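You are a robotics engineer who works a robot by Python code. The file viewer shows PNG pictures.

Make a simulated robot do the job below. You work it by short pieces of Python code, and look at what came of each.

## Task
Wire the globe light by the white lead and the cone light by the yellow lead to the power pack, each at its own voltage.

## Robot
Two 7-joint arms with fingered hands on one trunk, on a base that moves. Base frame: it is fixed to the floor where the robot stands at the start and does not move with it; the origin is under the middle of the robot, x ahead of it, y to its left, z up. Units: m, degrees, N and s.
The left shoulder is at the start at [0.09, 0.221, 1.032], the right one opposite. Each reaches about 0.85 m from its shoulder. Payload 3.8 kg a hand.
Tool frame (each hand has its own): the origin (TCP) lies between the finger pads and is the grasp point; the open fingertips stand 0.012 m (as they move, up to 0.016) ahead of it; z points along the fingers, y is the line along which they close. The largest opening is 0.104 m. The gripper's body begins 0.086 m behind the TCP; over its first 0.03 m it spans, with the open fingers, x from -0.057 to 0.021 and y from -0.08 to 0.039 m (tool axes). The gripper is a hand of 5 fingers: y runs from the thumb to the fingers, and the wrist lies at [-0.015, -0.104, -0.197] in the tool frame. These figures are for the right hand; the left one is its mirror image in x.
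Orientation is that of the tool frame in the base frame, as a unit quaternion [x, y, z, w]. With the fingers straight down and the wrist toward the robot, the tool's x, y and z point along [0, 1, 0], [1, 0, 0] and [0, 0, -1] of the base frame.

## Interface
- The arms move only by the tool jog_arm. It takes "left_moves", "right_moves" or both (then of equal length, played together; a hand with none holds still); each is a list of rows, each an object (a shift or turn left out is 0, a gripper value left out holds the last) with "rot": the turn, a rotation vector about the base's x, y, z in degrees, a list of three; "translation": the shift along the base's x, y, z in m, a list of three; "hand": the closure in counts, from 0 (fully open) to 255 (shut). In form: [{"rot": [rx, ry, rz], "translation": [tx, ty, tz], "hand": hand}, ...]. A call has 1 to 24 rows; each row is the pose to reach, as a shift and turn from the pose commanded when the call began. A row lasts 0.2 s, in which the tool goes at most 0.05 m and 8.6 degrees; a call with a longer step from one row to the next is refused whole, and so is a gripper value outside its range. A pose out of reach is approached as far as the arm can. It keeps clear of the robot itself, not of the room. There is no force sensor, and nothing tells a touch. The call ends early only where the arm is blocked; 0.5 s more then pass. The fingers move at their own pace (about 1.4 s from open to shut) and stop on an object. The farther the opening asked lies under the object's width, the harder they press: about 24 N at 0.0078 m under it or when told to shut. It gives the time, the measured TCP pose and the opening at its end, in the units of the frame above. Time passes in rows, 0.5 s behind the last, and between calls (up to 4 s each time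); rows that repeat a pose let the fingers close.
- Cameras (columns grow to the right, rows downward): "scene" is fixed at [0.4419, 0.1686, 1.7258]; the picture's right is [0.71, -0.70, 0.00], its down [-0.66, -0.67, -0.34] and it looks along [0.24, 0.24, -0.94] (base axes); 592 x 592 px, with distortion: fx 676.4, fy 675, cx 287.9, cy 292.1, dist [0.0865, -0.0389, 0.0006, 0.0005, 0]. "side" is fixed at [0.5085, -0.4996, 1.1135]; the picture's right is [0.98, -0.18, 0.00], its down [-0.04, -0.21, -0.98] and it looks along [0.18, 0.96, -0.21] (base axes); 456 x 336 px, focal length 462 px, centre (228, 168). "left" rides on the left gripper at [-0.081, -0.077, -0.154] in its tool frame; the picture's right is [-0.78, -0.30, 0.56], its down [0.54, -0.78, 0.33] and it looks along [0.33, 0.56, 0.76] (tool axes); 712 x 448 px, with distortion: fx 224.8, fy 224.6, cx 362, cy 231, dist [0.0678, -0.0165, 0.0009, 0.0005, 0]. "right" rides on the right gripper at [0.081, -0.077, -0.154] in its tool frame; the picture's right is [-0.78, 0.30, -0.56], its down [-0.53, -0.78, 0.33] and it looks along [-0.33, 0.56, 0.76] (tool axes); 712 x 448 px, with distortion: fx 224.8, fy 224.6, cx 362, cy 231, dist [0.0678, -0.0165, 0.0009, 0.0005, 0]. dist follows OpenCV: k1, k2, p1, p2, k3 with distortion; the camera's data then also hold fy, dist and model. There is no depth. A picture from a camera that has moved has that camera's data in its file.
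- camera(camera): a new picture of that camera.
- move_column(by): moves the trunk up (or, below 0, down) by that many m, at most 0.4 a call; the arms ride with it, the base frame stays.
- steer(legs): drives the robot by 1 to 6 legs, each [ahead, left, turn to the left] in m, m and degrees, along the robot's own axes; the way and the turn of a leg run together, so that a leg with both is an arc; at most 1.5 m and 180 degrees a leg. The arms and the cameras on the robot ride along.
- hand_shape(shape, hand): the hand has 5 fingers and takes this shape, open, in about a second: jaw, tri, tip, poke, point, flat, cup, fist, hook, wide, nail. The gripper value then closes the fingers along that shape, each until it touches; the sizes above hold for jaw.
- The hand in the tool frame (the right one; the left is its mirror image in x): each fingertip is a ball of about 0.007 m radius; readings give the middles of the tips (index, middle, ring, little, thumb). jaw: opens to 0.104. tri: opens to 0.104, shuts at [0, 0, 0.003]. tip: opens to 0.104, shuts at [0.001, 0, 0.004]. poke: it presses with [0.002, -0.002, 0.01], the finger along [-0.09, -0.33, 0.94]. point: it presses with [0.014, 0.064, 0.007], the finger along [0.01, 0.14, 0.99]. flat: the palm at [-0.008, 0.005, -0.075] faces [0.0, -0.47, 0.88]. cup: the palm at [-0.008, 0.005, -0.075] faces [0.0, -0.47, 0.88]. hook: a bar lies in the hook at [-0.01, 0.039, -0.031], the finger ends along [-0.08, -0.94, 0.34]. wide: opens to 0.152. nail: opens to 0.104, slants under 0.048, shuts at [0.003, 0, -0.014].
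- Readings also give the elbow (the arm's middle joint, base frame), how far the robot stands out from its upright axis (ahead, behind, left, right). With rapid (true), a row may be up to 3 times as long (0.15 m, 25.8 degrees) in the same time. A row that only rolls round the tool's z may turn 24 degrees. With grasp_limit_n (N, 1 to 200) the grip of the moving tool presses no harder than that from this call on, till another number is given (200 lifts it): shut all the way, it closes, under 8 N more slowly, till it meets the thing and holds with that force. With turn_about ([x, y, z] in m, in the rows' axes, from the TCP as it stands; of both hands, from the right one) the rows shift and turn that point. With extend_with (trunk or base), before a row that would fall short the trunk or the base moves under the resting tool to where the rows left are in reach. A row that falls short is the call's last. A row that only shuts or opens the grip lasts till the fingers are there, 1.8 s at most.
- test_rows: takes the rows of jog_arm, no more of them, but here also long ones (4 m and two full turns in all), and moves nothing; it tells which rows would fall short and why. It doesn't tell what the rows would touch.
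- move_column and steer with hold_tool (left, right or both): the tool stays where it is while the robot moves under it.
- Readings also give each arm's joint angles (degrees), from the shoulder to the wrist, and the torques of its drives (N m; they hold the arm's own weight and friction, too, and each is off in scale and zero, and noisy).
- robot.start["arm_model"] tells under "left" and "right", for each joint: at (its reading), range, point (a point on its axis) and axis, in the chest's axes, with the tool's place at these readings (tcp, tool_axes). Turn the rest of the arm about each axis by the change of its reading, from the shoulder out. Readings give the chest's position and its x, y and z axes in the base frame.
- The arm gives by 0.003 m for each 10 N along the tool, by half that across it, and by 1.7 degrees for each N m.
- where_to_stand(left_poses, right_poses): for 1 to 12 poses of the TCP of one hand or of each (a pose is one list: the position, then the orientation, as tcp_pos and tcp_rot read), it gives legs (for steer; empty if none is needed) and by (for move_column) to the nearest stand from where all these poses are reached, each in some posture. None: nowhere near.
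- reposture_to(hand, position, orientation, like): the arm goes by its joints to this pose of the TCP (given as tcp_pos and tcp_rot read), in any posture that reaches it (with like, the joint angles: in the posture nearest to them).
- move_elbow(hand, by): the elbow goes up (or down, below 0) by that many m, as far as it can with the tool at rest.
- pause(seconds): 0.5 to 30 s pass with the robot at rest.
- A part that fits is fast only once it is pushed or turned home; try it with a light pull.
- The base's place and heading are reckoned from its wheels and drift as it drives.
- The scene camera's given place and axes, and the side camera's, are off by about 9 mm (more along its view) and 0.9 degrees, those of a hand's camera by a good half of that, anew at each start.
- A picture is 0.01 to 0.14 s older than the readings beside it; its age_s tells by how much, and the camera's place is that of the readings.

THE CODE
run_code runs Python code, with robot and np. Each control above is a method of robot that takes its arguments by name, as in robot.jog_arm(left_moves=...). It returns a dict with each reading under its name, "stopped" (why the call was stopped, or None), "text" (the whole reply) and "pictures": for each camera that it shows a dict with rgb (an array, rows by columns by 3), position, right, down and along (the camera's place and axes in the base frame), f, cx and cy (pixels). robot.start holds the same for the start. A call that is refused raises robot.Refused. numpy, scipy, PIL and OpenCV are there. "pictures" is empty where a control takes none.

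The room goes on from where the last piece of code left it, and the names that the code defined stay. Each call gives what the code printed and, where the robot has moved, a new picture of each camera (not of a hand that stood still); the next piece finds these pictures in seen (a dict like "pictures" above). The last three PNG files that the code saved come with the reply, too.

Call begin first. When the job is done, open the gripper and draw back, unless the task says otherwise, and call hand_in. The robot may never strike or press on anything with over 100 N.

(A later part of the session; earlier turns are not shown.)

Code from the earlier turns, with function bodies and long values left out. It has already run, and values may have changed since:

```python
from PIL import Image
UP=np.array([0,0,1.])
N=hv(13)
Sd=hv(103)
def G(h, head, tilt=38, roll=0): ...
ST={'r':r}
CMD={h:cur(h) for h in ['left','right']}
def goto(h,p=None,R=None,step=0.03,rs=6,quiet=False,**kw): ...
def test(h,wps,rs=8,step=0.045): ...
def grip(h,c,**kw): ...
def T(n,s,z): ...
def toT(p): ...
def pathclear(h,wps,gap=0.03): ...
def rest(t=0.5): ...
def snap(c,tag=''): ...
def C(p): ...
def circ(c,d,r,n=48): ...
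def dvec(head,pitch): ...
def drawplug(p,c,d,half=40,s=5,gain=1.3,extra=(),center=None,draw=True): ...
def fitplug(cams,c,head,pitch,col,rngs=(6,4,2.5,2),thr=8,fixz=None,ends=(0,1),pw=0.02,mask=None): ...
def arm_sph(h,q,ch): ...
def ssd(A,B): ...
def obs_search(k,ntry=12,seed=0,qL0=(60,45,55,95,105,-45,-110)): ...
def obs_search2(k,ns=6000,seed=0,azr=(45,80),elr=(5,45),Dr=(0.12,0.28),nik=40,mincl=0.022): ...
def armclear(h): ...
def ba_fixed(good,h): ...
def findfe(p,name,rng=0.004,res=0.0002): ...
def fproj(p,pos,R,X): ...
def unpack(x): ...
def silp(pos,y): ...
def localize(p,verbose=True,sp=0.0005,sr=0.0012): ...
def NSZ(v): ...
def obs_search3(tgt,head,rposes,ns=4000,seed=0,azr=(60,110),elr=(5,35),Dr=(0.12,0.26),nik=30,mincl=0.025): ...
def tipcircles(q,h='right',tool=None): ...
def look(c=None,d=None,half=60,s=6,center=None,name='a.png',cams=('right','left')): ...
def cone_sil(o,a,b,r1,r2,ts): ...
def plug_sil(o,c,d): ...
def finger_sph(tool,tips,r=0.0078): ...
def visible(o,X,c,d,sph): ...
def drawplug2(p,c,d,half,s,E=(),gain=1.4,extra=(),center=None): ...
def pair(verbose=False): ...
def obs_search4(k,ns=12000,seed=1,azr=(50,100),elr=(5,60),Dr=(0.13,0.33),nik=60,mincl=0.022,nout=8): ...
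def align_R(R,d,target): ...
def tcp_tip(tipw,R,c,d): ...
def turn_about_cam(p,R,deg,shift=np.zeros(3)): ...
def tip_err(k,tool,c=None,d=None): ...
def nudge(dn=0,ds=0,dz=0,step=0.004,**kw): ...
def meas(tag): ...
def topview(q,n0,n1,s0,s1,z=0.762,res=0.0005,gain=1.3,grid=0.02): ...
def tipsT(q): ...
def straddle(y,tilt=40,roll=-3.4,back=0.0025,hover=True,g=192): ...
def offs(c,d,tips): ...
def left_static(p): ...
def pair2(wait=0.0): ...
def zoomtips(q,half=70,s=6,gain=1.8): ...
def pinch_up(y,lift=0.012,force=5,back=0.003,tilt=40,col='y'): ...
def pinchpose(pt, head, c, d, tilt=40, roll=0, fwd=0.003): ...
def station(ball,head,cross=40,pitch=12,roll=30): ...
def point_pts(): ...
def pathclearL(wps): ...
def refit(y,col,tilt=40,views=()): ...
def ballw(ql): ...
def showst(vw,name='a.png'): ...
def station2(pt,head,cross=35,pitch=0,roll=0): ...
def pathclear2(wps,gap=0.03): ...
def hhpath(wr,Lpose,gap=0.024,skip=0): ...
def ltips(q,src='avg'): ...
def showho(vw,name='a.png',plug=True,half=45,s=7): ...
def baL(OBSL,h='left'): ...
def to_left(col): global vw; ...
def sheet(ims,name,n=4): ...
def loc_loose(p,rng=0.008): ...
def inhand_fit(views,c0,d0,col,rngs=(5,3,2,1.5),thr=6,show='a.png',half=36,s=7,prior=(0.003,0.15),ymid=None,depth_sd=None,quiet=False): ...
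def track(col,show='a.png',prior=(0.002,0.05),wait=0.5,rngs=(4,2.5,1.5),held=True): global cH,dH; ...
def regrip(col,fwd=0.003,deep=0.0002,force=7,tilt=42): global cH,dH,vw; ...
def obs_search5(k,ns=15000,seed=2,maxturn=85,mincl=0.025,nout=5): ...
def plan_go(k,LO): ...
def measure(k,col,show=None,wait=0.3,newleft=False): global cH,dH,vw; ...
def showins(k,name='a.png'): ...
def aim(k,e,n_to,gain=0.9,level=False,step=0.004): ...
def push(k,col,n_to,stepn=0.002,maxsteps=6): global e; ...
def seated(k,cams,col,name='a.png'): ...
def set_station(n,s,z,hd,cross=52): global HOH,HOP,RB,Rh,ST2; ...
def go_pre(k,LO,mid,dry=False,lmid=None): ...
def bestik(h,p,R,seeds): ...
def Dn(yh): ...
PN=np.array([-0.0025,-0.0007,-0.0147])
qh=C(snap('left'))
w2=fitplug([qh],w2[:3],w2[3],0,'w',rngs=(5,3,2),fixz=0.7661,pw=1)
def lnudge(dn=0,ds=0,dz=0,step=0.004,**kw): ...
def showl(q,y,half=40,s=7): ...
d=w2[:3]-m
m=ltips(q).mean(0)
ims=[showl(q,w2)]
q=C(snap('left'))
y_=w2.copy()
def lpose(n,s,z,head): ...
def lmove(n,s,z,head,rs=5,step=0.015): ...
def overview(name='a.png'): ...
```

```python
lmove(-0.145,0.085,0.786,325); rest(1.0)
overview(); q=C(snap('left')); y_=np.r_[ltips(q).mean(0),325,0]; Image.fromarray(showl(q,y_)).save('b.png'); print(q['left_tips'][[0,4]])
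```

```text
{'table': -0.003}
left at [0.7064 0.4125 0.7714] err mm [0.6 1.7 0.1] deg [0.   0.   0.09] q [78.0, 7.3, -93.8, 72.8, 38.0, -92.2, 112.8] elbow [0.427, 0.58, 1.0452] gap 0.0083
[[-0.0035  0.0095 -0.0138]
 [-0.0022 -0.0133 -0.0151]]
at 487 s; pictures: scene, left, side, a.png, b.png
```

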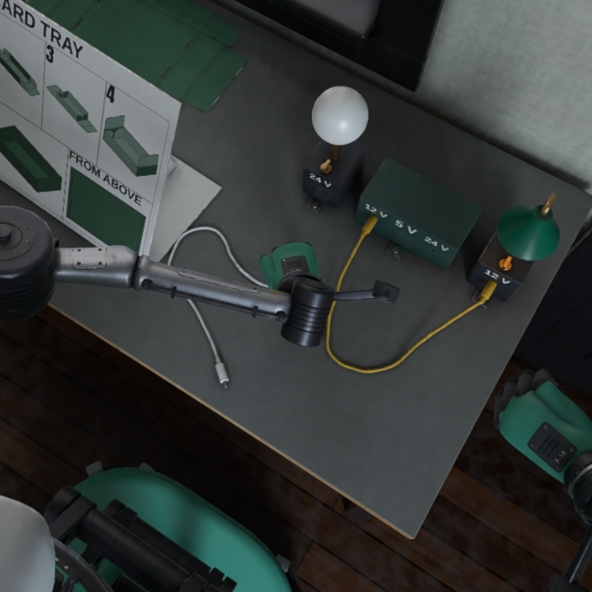

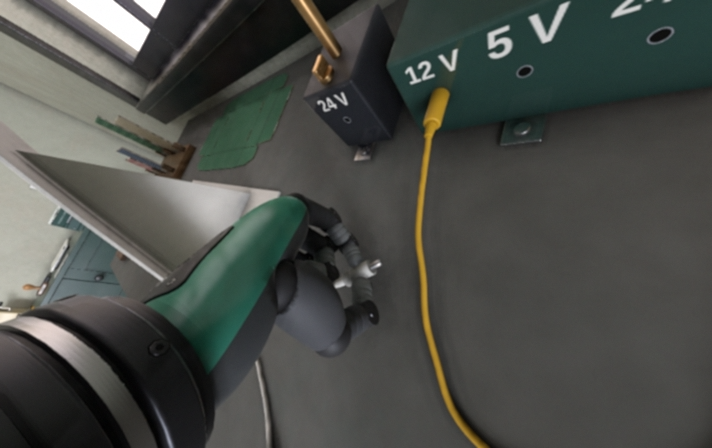

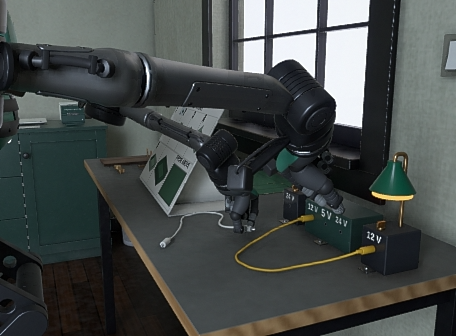

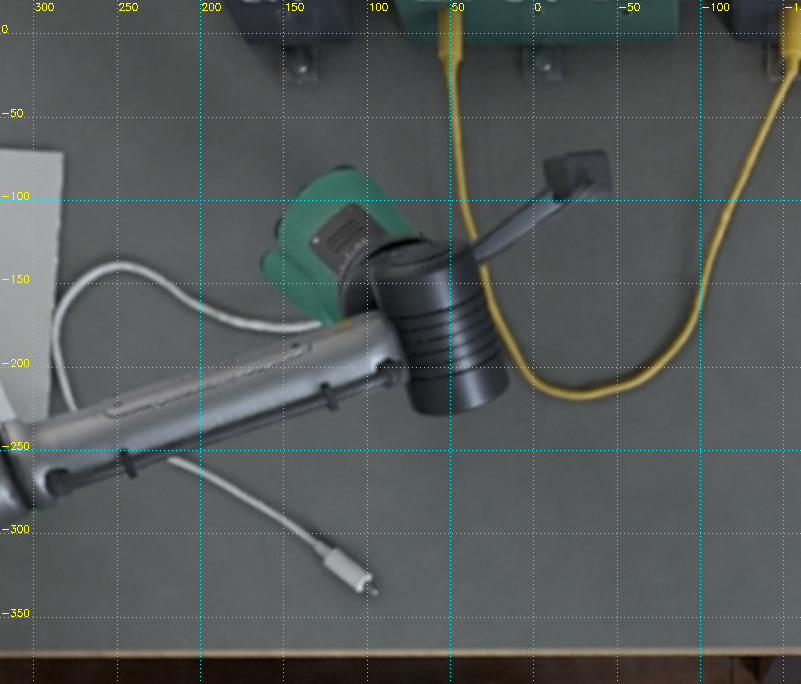

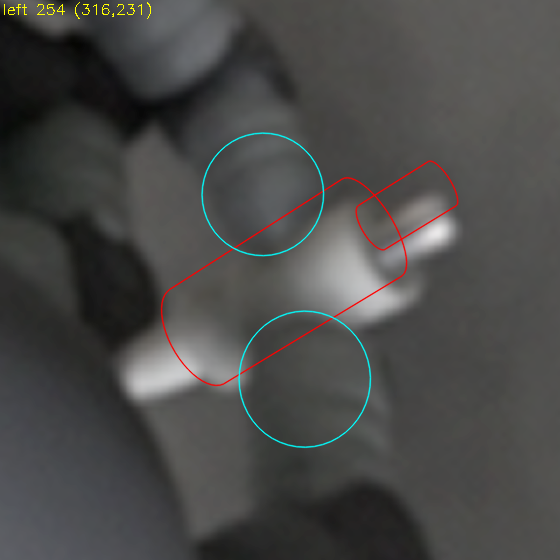

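```python
lmove(-0.135,0.10,0.783,305)
def lput():
    q=C(snap('left')); z=ltips(q)[:,2].min(); lnudge(0,0,0.7715-z,step=0.005,quiet=True)
    grip('left',195); lnudge(0,0,0.04,step=0.01,quiet=True)
lput(); rest(1.0)
R=Dn(249+90); wl=[(T(-0.32,0.11,0.81)-R@PN,R)]; print(pathclear2(wl)); goto('left',*wl[0]); rest()
overview(); qh=C(snap('left')); Image.fromarray(topview(qh,-0.39,-0.1,-0.05,0.25)).save('b.png')
```

```text
{'table': -0.003}
left at [0.714  0.4271 0.7681] err mm [ 1.1 -1.  -0.2] deg [-0.21 -0.15 -0.18] q [80.2, 16.4, -97.2, 81.8, 36.2, -78.6, 98.8] elbow [0.4138, 0.6221, 1.055] gap 0.008
left gap 0.0254 tips [-0.0026, 0.0203, -0.0145] [-0.002, -0.0205, -0.015] None
({'table': 0.024}, 0.149)
left at [0.5326 0.3962 0.796 ] err mm [-0.2  0.4  0.7] deg [ 0.16 -0.03 -0.03] q [86.7, 45.5, -108.7, 128.8, 30.4, -56.4, 68.8] elbow [0.33, 0.7405, 1.0928] gap 0.0254
at 497 s; pictures: scene, left, side, a.png, b.png
```

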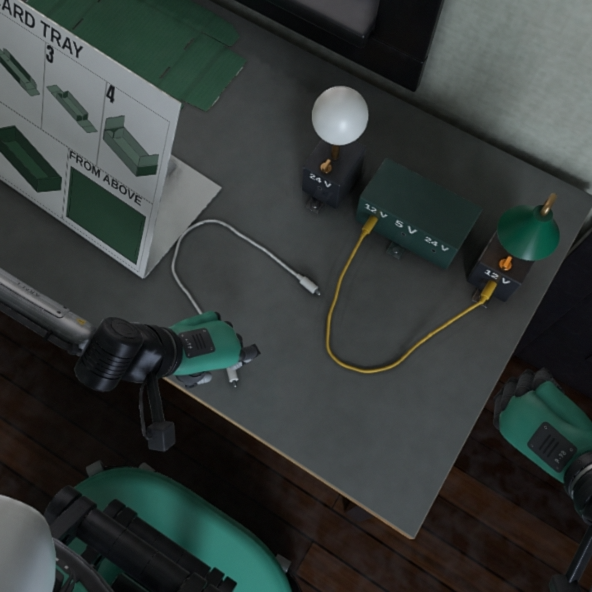

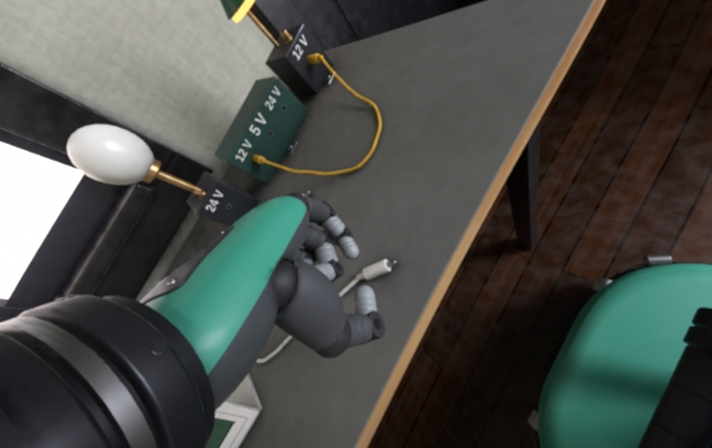

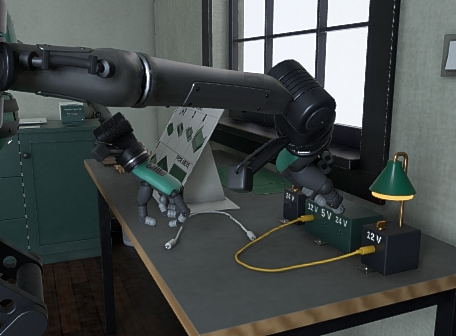

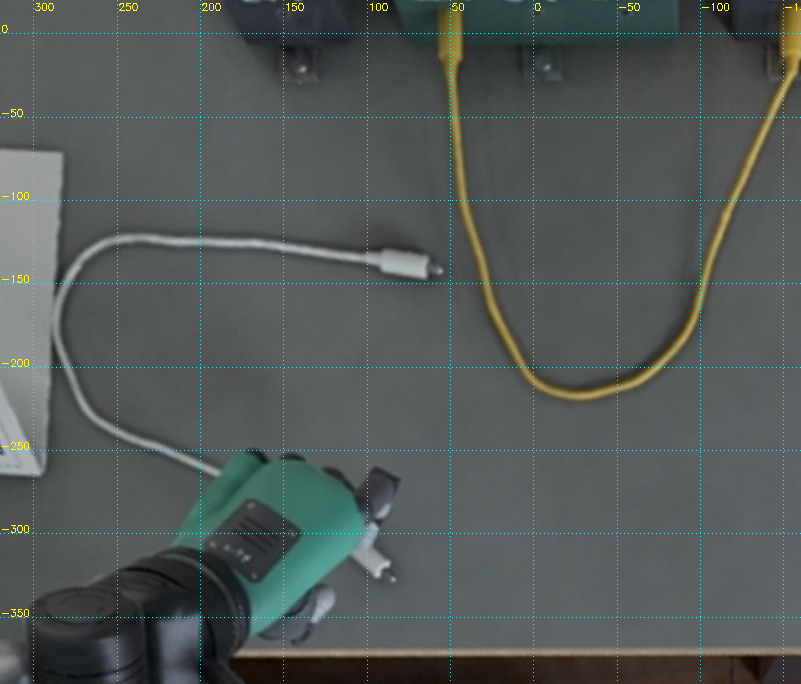

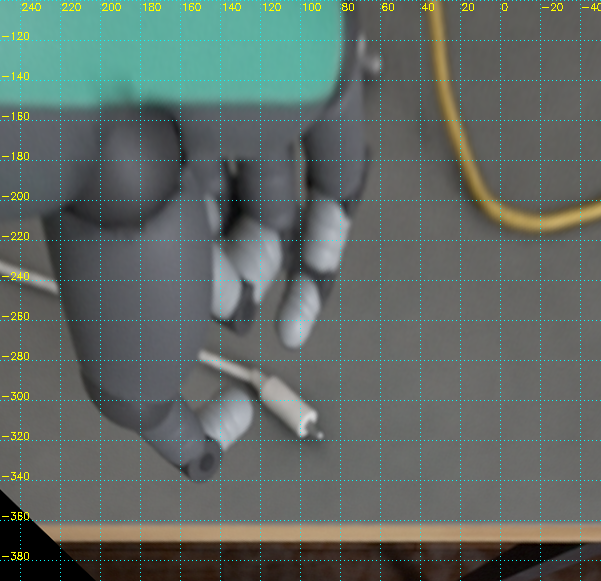

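```python
def lpick(y,lift=0.016):
    R=Dn(y[3]+90); goto('left',y[:3]+0.025*UP-R@PN,R,step=0.02,quiet=True); rest()
    qh=C(snap('left')); y=fitplug([qh],y[:3],y[3],0,'w',rngs=(5,3,2),fixz=0.7661,pw=1); ims=[showl(qh,y,40,5)]
    m=ltips(qh).mean(0); d=y[:3]-m; d[2]=0.775-m[2]
    goto('left',CMD['left'][0]+d,step=0.008,quiet=True); rest(); q=C(snap('left')); m=ltips(q).mean(0); d=y[:3]-m; print('plug - pinch',np.round(NSZ(d)*1000,1))
    if np.hypot(d[0],d[1])>0.004: print('off'); return y,False
    d[2]=0.7665-m[2]; goto('left',CMD['left'][0]+d,step=0.003,quiet=True); rest(); q=C(snap('left')); ims.append(showl(q,y,40,5)); print(toT(ltips(q)),ST['r']['left_joint torques'])
    grip('left',255,grasp_limit_n=5); lnudge(0,0,lift,step=0.008,quiet=True); rest(); q=C(snap('left')); y_=y.copy(); y_[:3]=ltips(q).mean(0); ims.append(showl(q,y_,40,5))
    print(q['left_tips'][[0,4]]); sheet(ims,'b.png',3); return y,True
w1=fitplug([qh],T(-0.303,0.107,0.7661),238,0,'w',rngs=(6,4,3,2),fixz=0.7661,pw=1)
w1,ok=lpick(w1)
```

```text
fit [  0.5461   0.3924   0.7661 240.7974  -0.019 ] T [-0.3059  0.1054  0.7661] med res 0.05 n 28
fit [  0.5472   0.3927   0.7661 240.5244  -0.0386] T [-0.3047  0.1054  0.7661] med res 0.08 n 27
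plug - pinch [ 0.8  0.1 -6.8]
[[-0.288   0.0911  0.7697]
 [-0.3174  0.1178  0.7704]] [11.42, 2.07, 6.01, 2.34, -0.15, 0.48, 0.12]
left gap 0.014 tips [-0.0041, 0.0122, -0.0135] [-0.0033, -0.0136, -0.0155] None
[[-0.0043  0.0106 -0.0129]
 [-0.0033 -0.0126 -0.0157]]
at 503 s; pictures: scene, left, side, b.png
```

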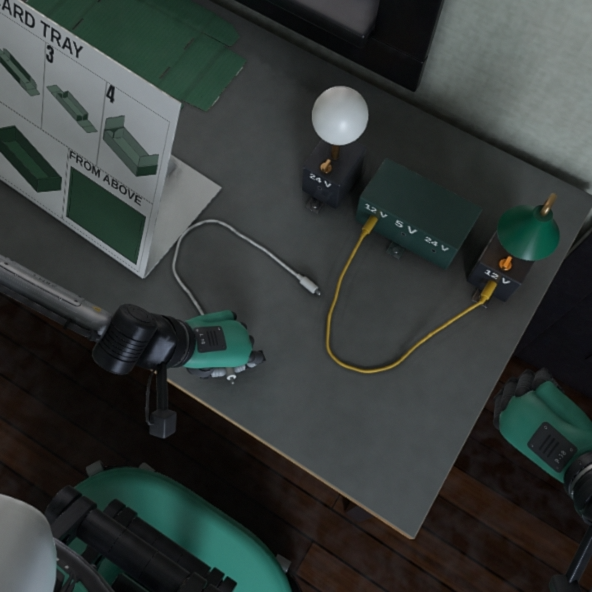

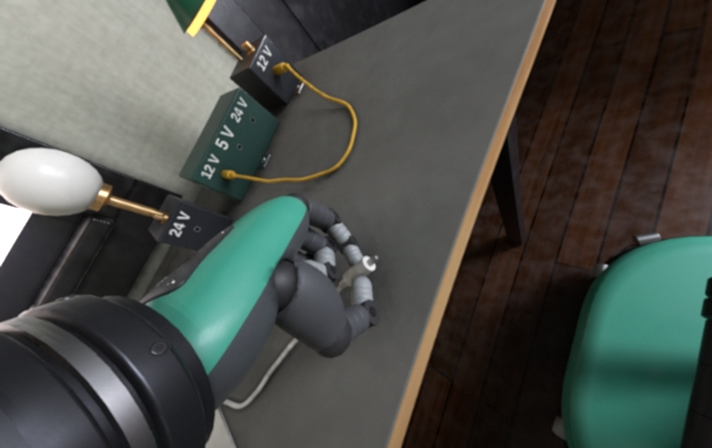

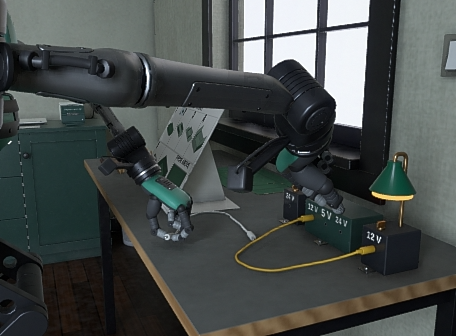

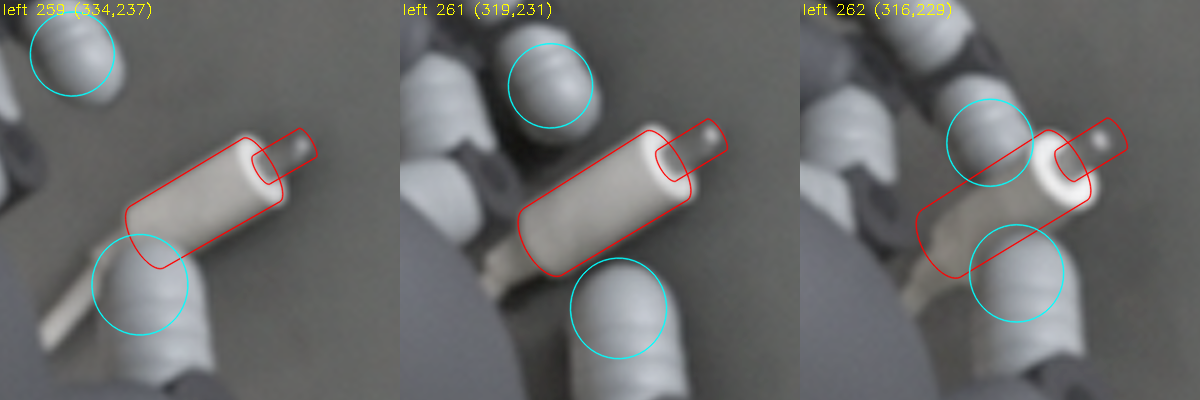

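```python
print(pathclear2([lpose(-0.315,0.02,0.783,275),lpose(-0.305,-0.08,0.783,310)],0.012))
lmove(-0.315,0.02,0.783,275); rest(1.0); overview()
```

```text
({'table': -0.005}, 0.08)
{'table': -0.005}
left at [0.5556 0.3112 0.7673] err mm [-1.3  1.5 -1. ] deg [ 0.25 -0.07  0.11] q [74.7, 19.3, -102.1, 113.2, 24.2, -83.5, 95.1] elbow [0.395, 0.6346, 1.0267] gap 0.0085
at 506 s; pictures: scene, left, side, a.png
```

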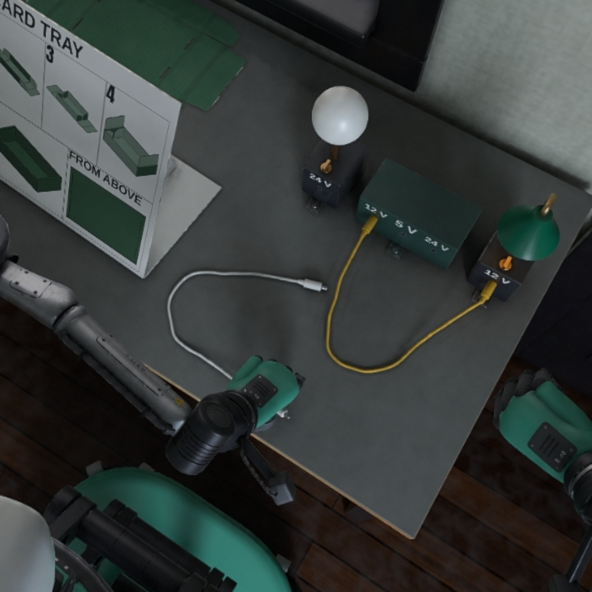

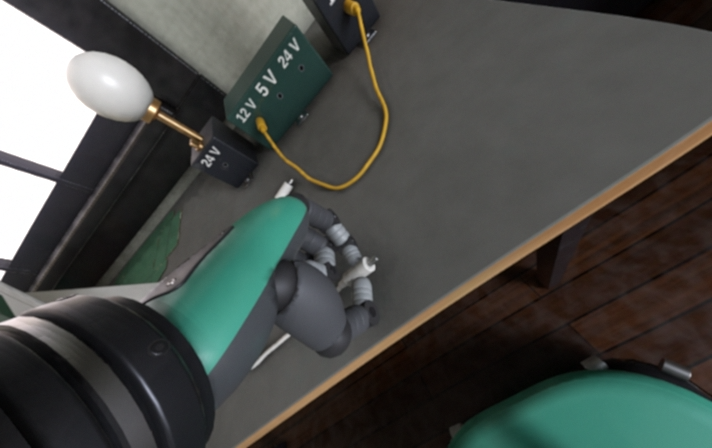

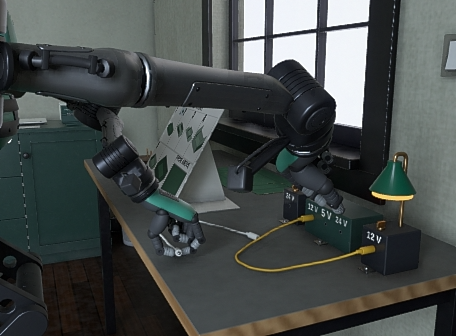

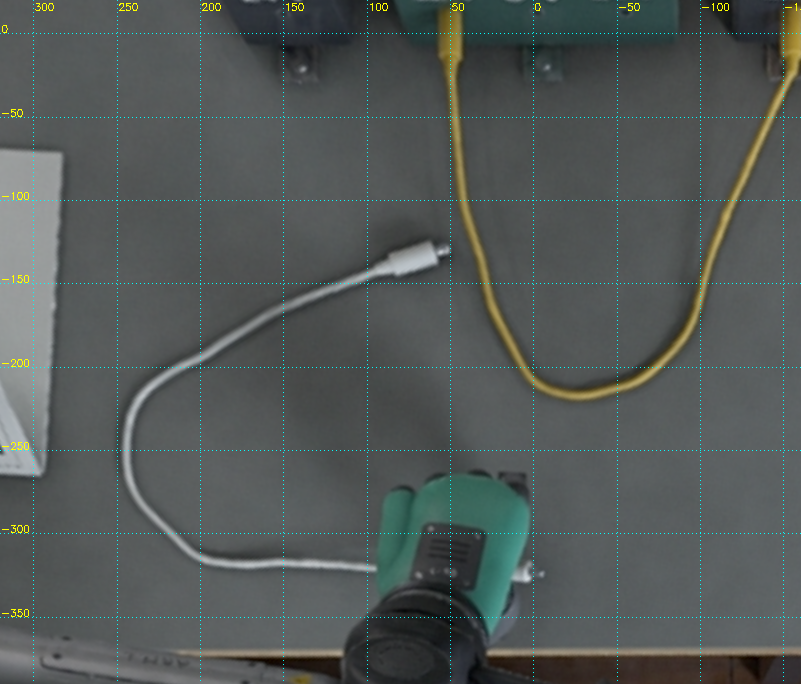

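```python
lmove(-0.295,-0.06,0.783,305); rest(1.0); overview()
```

```text
{'table': -0.003}
left at [0.5937 0.2352 0.768 ] err mm [ 0.7 -1.  -0.3] deg [-0.05  0.15 -0.03] q [66.0, -6.2, -92.6, 84.7, 23.9, -102.6, 110.4] elbow [0.4126, 0.5067, 0.9921] gap 0.0086
at 509 s; pictures: scene, left, side, a.png
```

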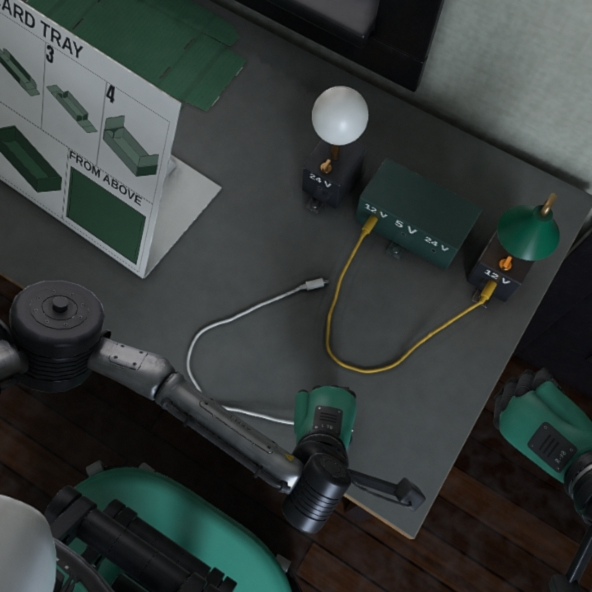

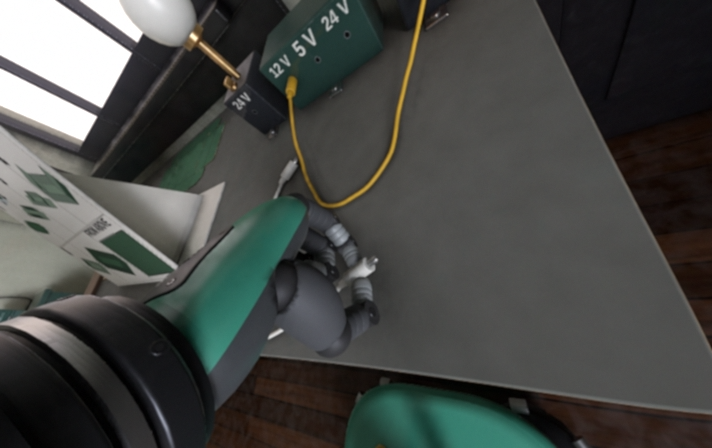

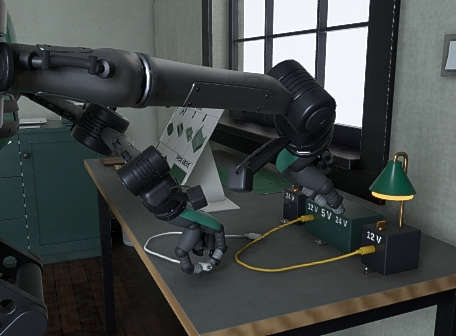

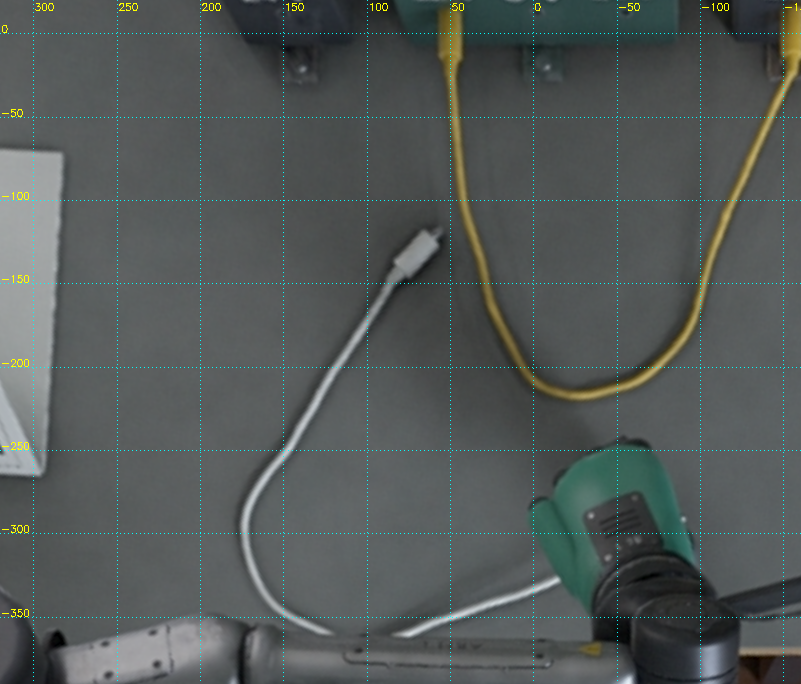

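```python
wps=[lpose(-0.275,-0.065,0.798,315),lpose(-0.15,-0.04,0.798,340)]
print(pathclear2(wps,0.012)); test('left',wps)
lmove(-0.275,-0.065,0.798,315); lmove(-0.21,-0.052,0.798,328); rest(0.5); overview()
```

```text
({'table': 0.001}, -0.015)
left hand would fall short: row 6 (row 6: joint 2 at its end (1 is at the shoulder); short by 0.031 m and 6.0 degrees; the last pose is in reach with the trunk moved by -0.15 m; with extend_with the robot looks for a place from which the rows are in reach)
left fingertips at the last pose, as now bent (base frame): [[0.737, 0.296, 0.797], [0.721, 0.287, 0.84], [0.704, 0.291, 0.848], [0.693, 0.294, 0.853], [0.728, 0.274, 0.798]]
{'table': 0.001}
left at [0.6143 0.2344 0.7829] err mm [ 1.1 -1.2 -0.4] deg [ 0.11 -0.04  0.33] q [66.3, -11.6, -88.6, 75.5, 24.3, -106.6, 113.8] elbow [0.414, 0.4778, 0.9986] gap 0.0086
{'table': 0.012}
left at [0.6732 0.2611 0.7839] err mm [ 0.  -1.5  0.6] deg [0.03 0.11 0.09] q [70.8, -17.2, -86.2, 56.2, 28.9, -102.7, 116.1] elbow [0.4239, 0.4553, 1.0241] gap 0.0086
at 512 s; pictures: scene, left, side, a.png
```

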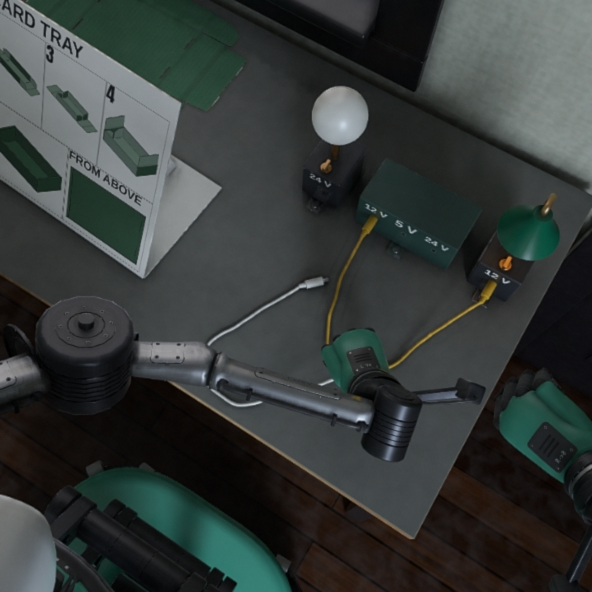

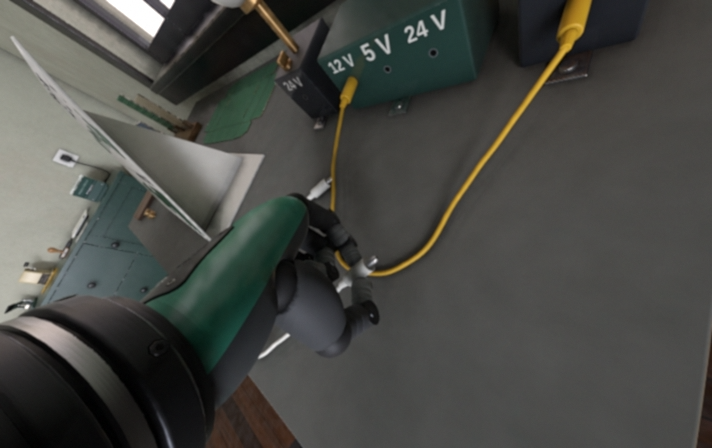

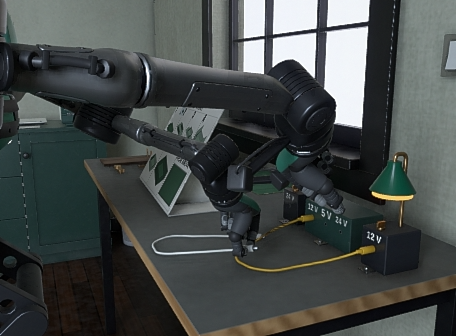

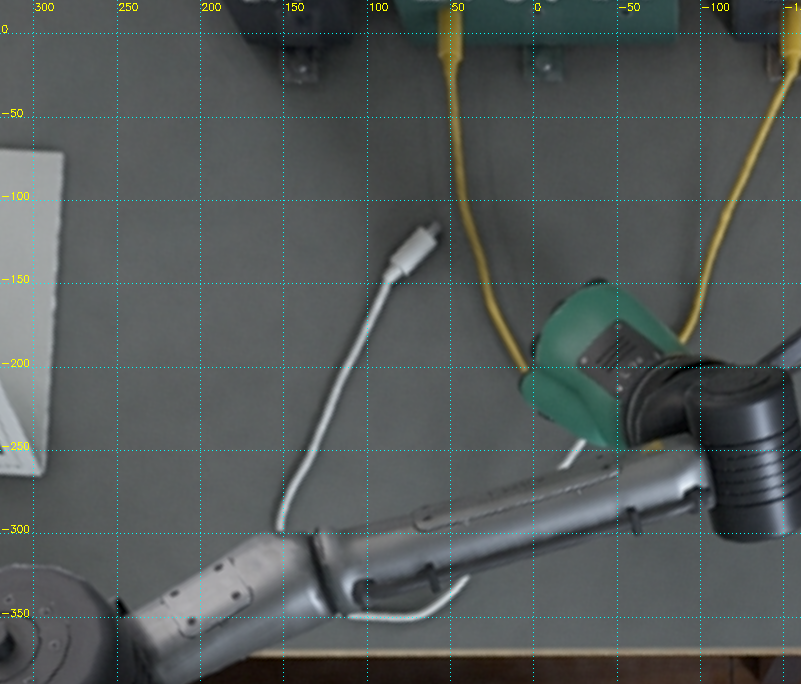

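```python
RPARK=(T(-0.19,-0.33,0.93),G('right',13,42,0)); test('right',[RPARK]); goto('right',*RPARK)
for n,s,hd in [(-0.16,-0.035,330),(-0.15,-0.03,328),(-0.14,-0.025,325),(-0.15,-0.025,335)]:
    wps=[lpose(n,s,0.798,hd),lpose(n,s,0.770,hd)]; print(n,s,hd,pathclear2(wps,0.012)); test('left',wps)
```

```text
every row is in reach
right fingertips at the last pose, as now bent (base frame): [[0.757, 0.014, 0.927], [0.735, -0.015, 0.971], [0.742, -0.016, 0.987], [0.746, -0.016, 1.0], [0.765, -0.024, 0.927]]
right at [ 0.7594 -0.0037  0.9298] err mm [ 2.5  2.  -0.2] deg [-0.09  0.12  0.01] q [42.0, 93.3, -45.4, 97.0, -38.5, 46.1, 54.9] elbow [0.3516, -0.2009, 1.1522] gap 0.0241
-0.16 -0.035 330 ({'table': -0.007}, 0.078)
every row is in reach
left fingertips at the last pose, as now bent (base frame): [[0.727, 0.297, 0.769], [0.711, 0.292, 0.812], [0.695, 0.298, 0.82], [0.684, 0.304, 0.825], [0.715, 0.277, 0.77]]
-0.15 -0.03 328 ({'table': -0.007}, 0.079)
every row is in reach
left fingertips at the last pose, as now bent (base frame): [[0.736, 0.304, 0.769], [0.719, 0.299, 0.812], [0.704, 0.306, 0.82], [0.693, 0.312, 0.825], [0.723, 0.285, 0.77]]
-0.14 -0.025 325 ({'table': -0.007}, 0.079)
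every row is in reach
left fingertips at the last pose, as now bent (base frame): [[0.745, 0.311, 0.769], [0.728, 0.307, 0.812], [0.713, 0.315, 0.82], [0.703, 0.321, 0.825], [0.731, 0.292, 0.77]]
-0.15 -0.025 335 ({'table': -0.007}, 0.08)
left hand would fall short: row 3 (row 3: joint 2 at its end (1 is at the shoulder); short by 0.012 m and 0.0 degrees; the last pose is in reach with the trunk moved by -0.1 m; with extend_with the robot looks for a place from which the rows are in reach)
left fingertips at the last pose, as now bent (base frame): [[0.734, 0.31, 0.769], [0.718, 0.303, 0.812], [0.702, 0.308, 0.82], [0.69, 0.312, 0.825], [0.724, 0.289, 0.77]]
at 513 s; pictures: scene, right, side
```

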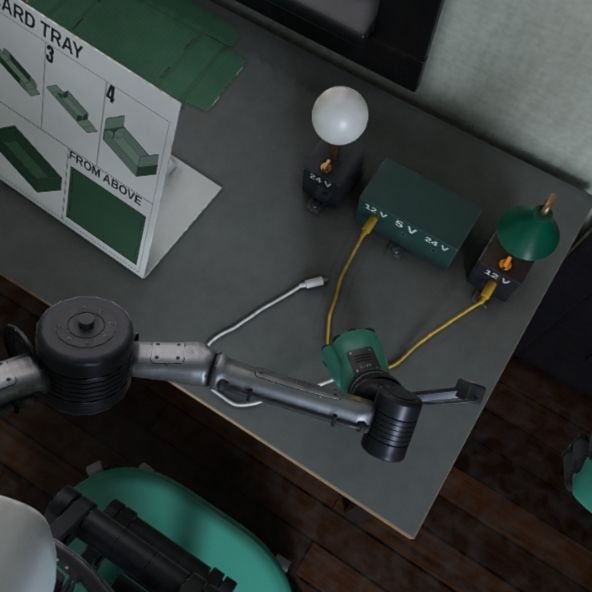

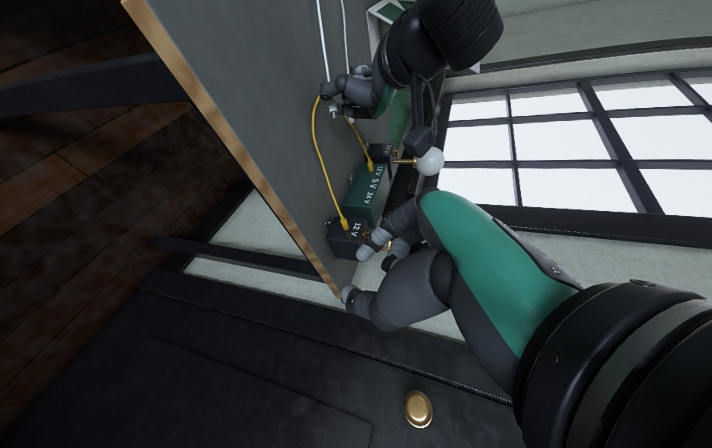

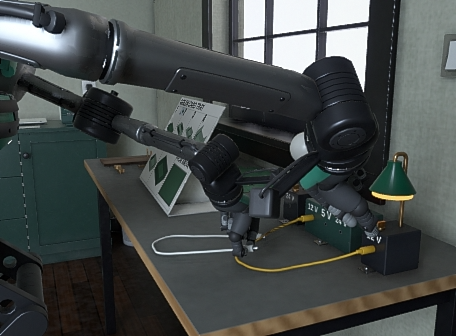

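```python
lmove(-0.145,-0.03,0.798,327); lmove(-0.145,-0.03,0.778,327); lput(); rest(0.5)
wl=[lpose(-0.135,0.075,0.83,330)]; print(pathclear2(wl)); goto('left',*wl[0]); rest()
overview(); qh=C(snap('left')); Image.fromarray(topview(qh,-0.3,0.0,-0.15,0.2)).save('b.png')
```

```text
{'table': 0.012}
left at [0.7325 0.2974 0.7817] err mm [ 0.9 -1.3 -1.6] deg [ 0.08 -0.14  0.12] q [73.8, -20.0, -83.8, 40.5, 28.4, -92.3, 106.8] elbow [0.4262, 0.4411, 1.0408] gap 0.0086
{'table': -0.007}
left at [0.7328 0.2981 0.7637] err mm [ 1.2 -0.6  0.4] deg [ 0.08 -0.14  0.12] q [72.1, -21.4, -84.5, 36.9, 27.3, -89.6, 106.9] elbow [0.4224, 0.4318, 1.0303] gap 0.0086
left gap 0.0248 tips [-0.0025, 0.02, -0.0138] [-0.0012, -0.022, -0.0152] None
({'table': 0.026}, 0.124)
left at [0.7205 0.4019 0.8172] err mm [ 2.9 -1.2  1.9] deg [ 0.11 -0.03 -0.13] q [78.0, 3.5, -85.3, 69.3, 35.4, -99.9, 110.2] elbow [0.4326, 0.5622, 1.0484] gap 0.0251
at 522 s; pictures: scene, left, side, a.png, b.png
```

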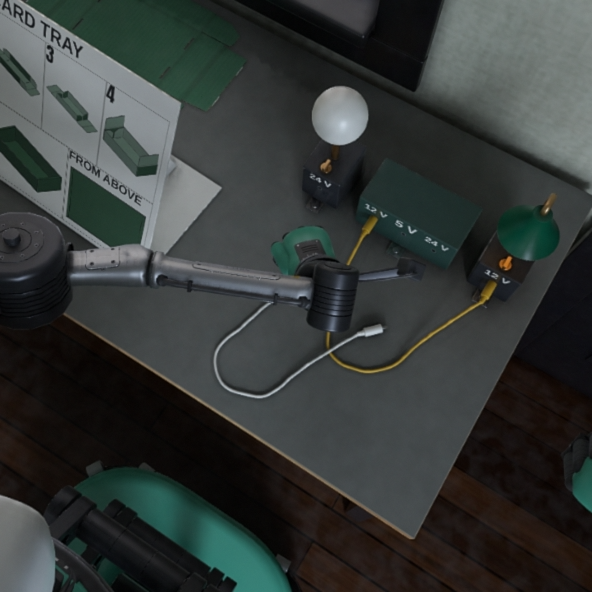

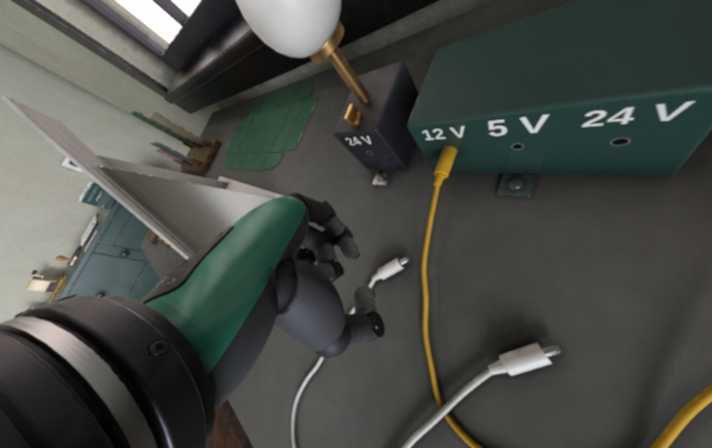

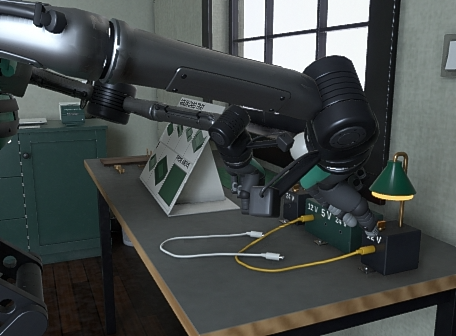

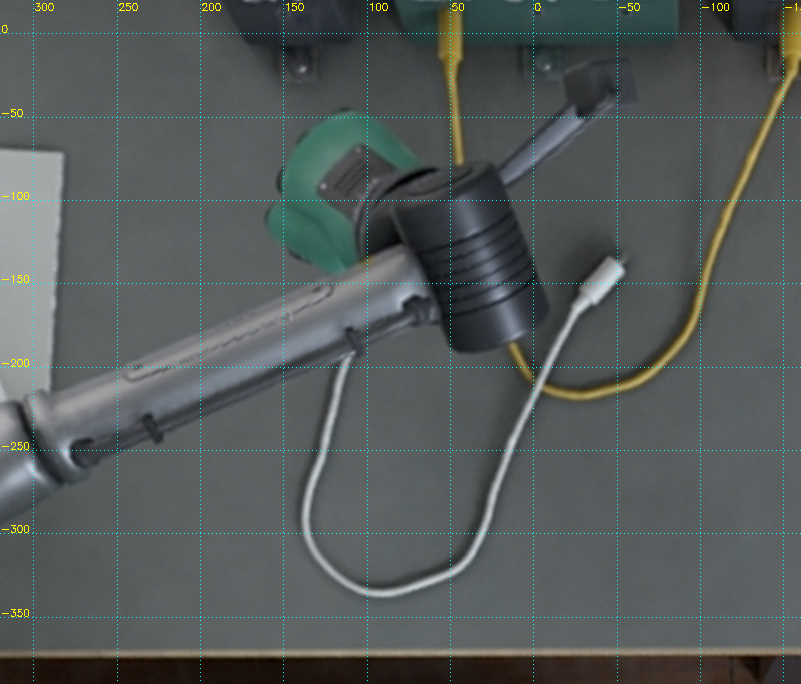

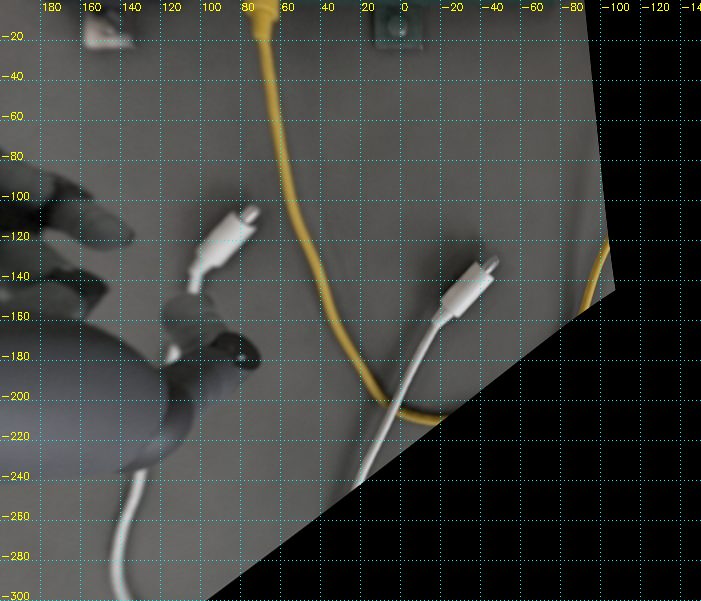

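```python
w1=fitplug([qh],T(-0.143,-0.035,0.7661),328,0,'w',rngs=(6,4,3,2),fixz=0.7661,pw=1)
w2=fitplug([qh],T(-0.123,0.084,0.7661),328,0,'w',rngs=(6,4,3,2),fixz=0.7661,pw=1)
sheet([drawplug(qh,w2[:3],dvec(*w2[3:]),30,8),drawplug(qh,w1[:3],dvec(*w1[3:]),40,6)],'c.png',2)
w2,ok=lpick(w2)
```

```text
fit [  0.735    0.2935   0.7661 330.9649  -0.0413] T [-0.144  -0.0335  0.7661] med res 0.36 n 27
fit [  0.7303   0.4155   0.7661 329.8537  -0.0372] T [-0.1212  0.0864  0.7661] med res 0.29 n 28
fit [  0.7292   0.4163   0.7661 327.8739  -0.0326] T [-0.1221  0.0875  0.7661] med res 0.42 n 27
plug - pinch [-0.2 -2.4 -8.1]
[[-0.1078  0.1033  0.7688]
 [-0.1342  0.0741  0.7697]] [14.79, -1.53, 4.95, 2.03, 0.1, 0.08, 0.05]
left gap 0.0156 tips [-0.0027, 0.0132, -0.0145] [-0.0024, -0.0146, -0.0156] None
[[-0.0032  0.01   -0.0124]
 [-0.002  -0.0127 -0.0156]]
at 529 s; pictures: scene, left, side, c.png, b.png
```

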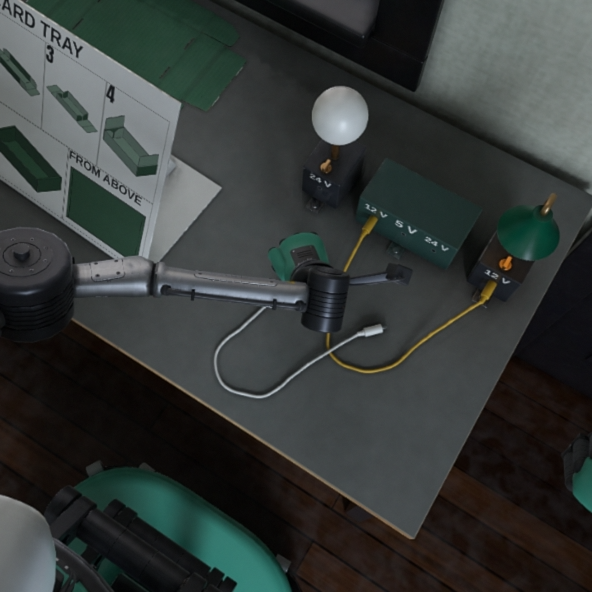

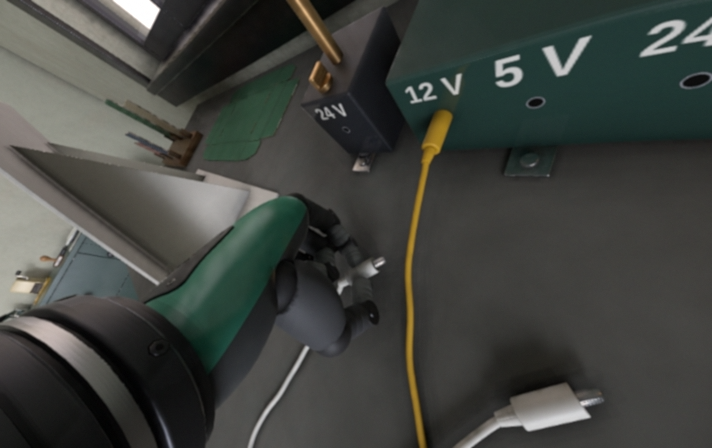

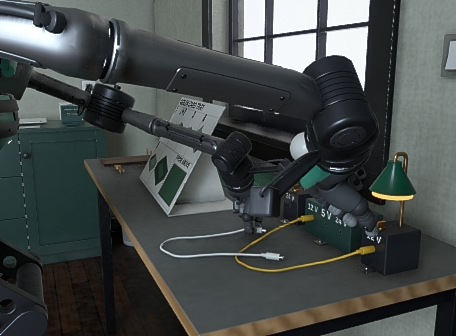

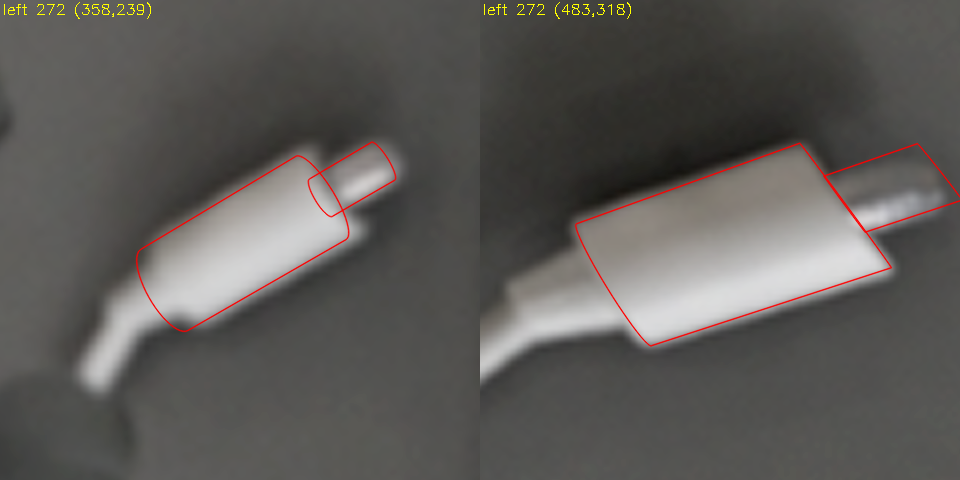

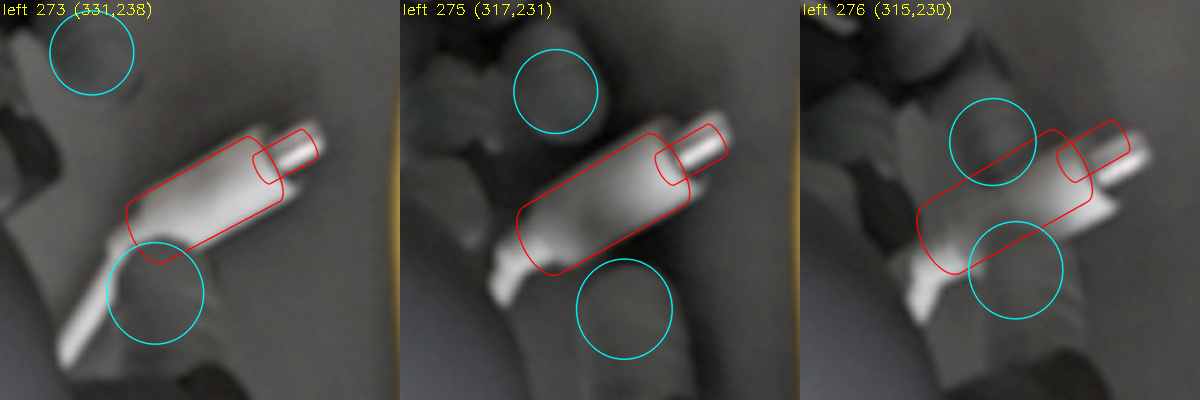

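```python
wps=[lpose(-0.125,0.14,0.783,355),lpose(-0.125,0.14,0.77,355),lpose(-0.125,0.14,0.81,355)]; print(pathclear2(wps,0.012)); test('left',wps)
lmove(-0.125,0.14,0.783,355); lput(); rest(0.5); qh=C(snap('left')); Image.fromarray(topview(qh,-0.3,0.0,-0.1,0.25)).save('b.png')
```

```text
({'table': -0.007}, 0.233)
every row is in reach
left fingertips at the last pose, as now bent (base frame): [[0.717, 0.477, 0.808], [0.705, 0.465, 0.852], [0.688, 0.464, 0.859], [0.677, 0.465, 0.865], [0.714, 0.455, 0.81]]
{'table': -0.005}
left at [0.7126 0.4685 0.7719] err mm [0.5 0.7 3.6] deg [-0.12 -0.11  0.3 ] q [73.0, 2.6, -81.1, 56.4, 34.5, -103.6, 123.8] elbow [0.4241, 0.556, 1.0262] gap 0.0069
left gap 0.0249 tips [-0.0027, 0.0197, -0.0141] [-0.0017, -0.0211, -0.0144] None
at 535 s; pictures: scene, left, side, b.png
```

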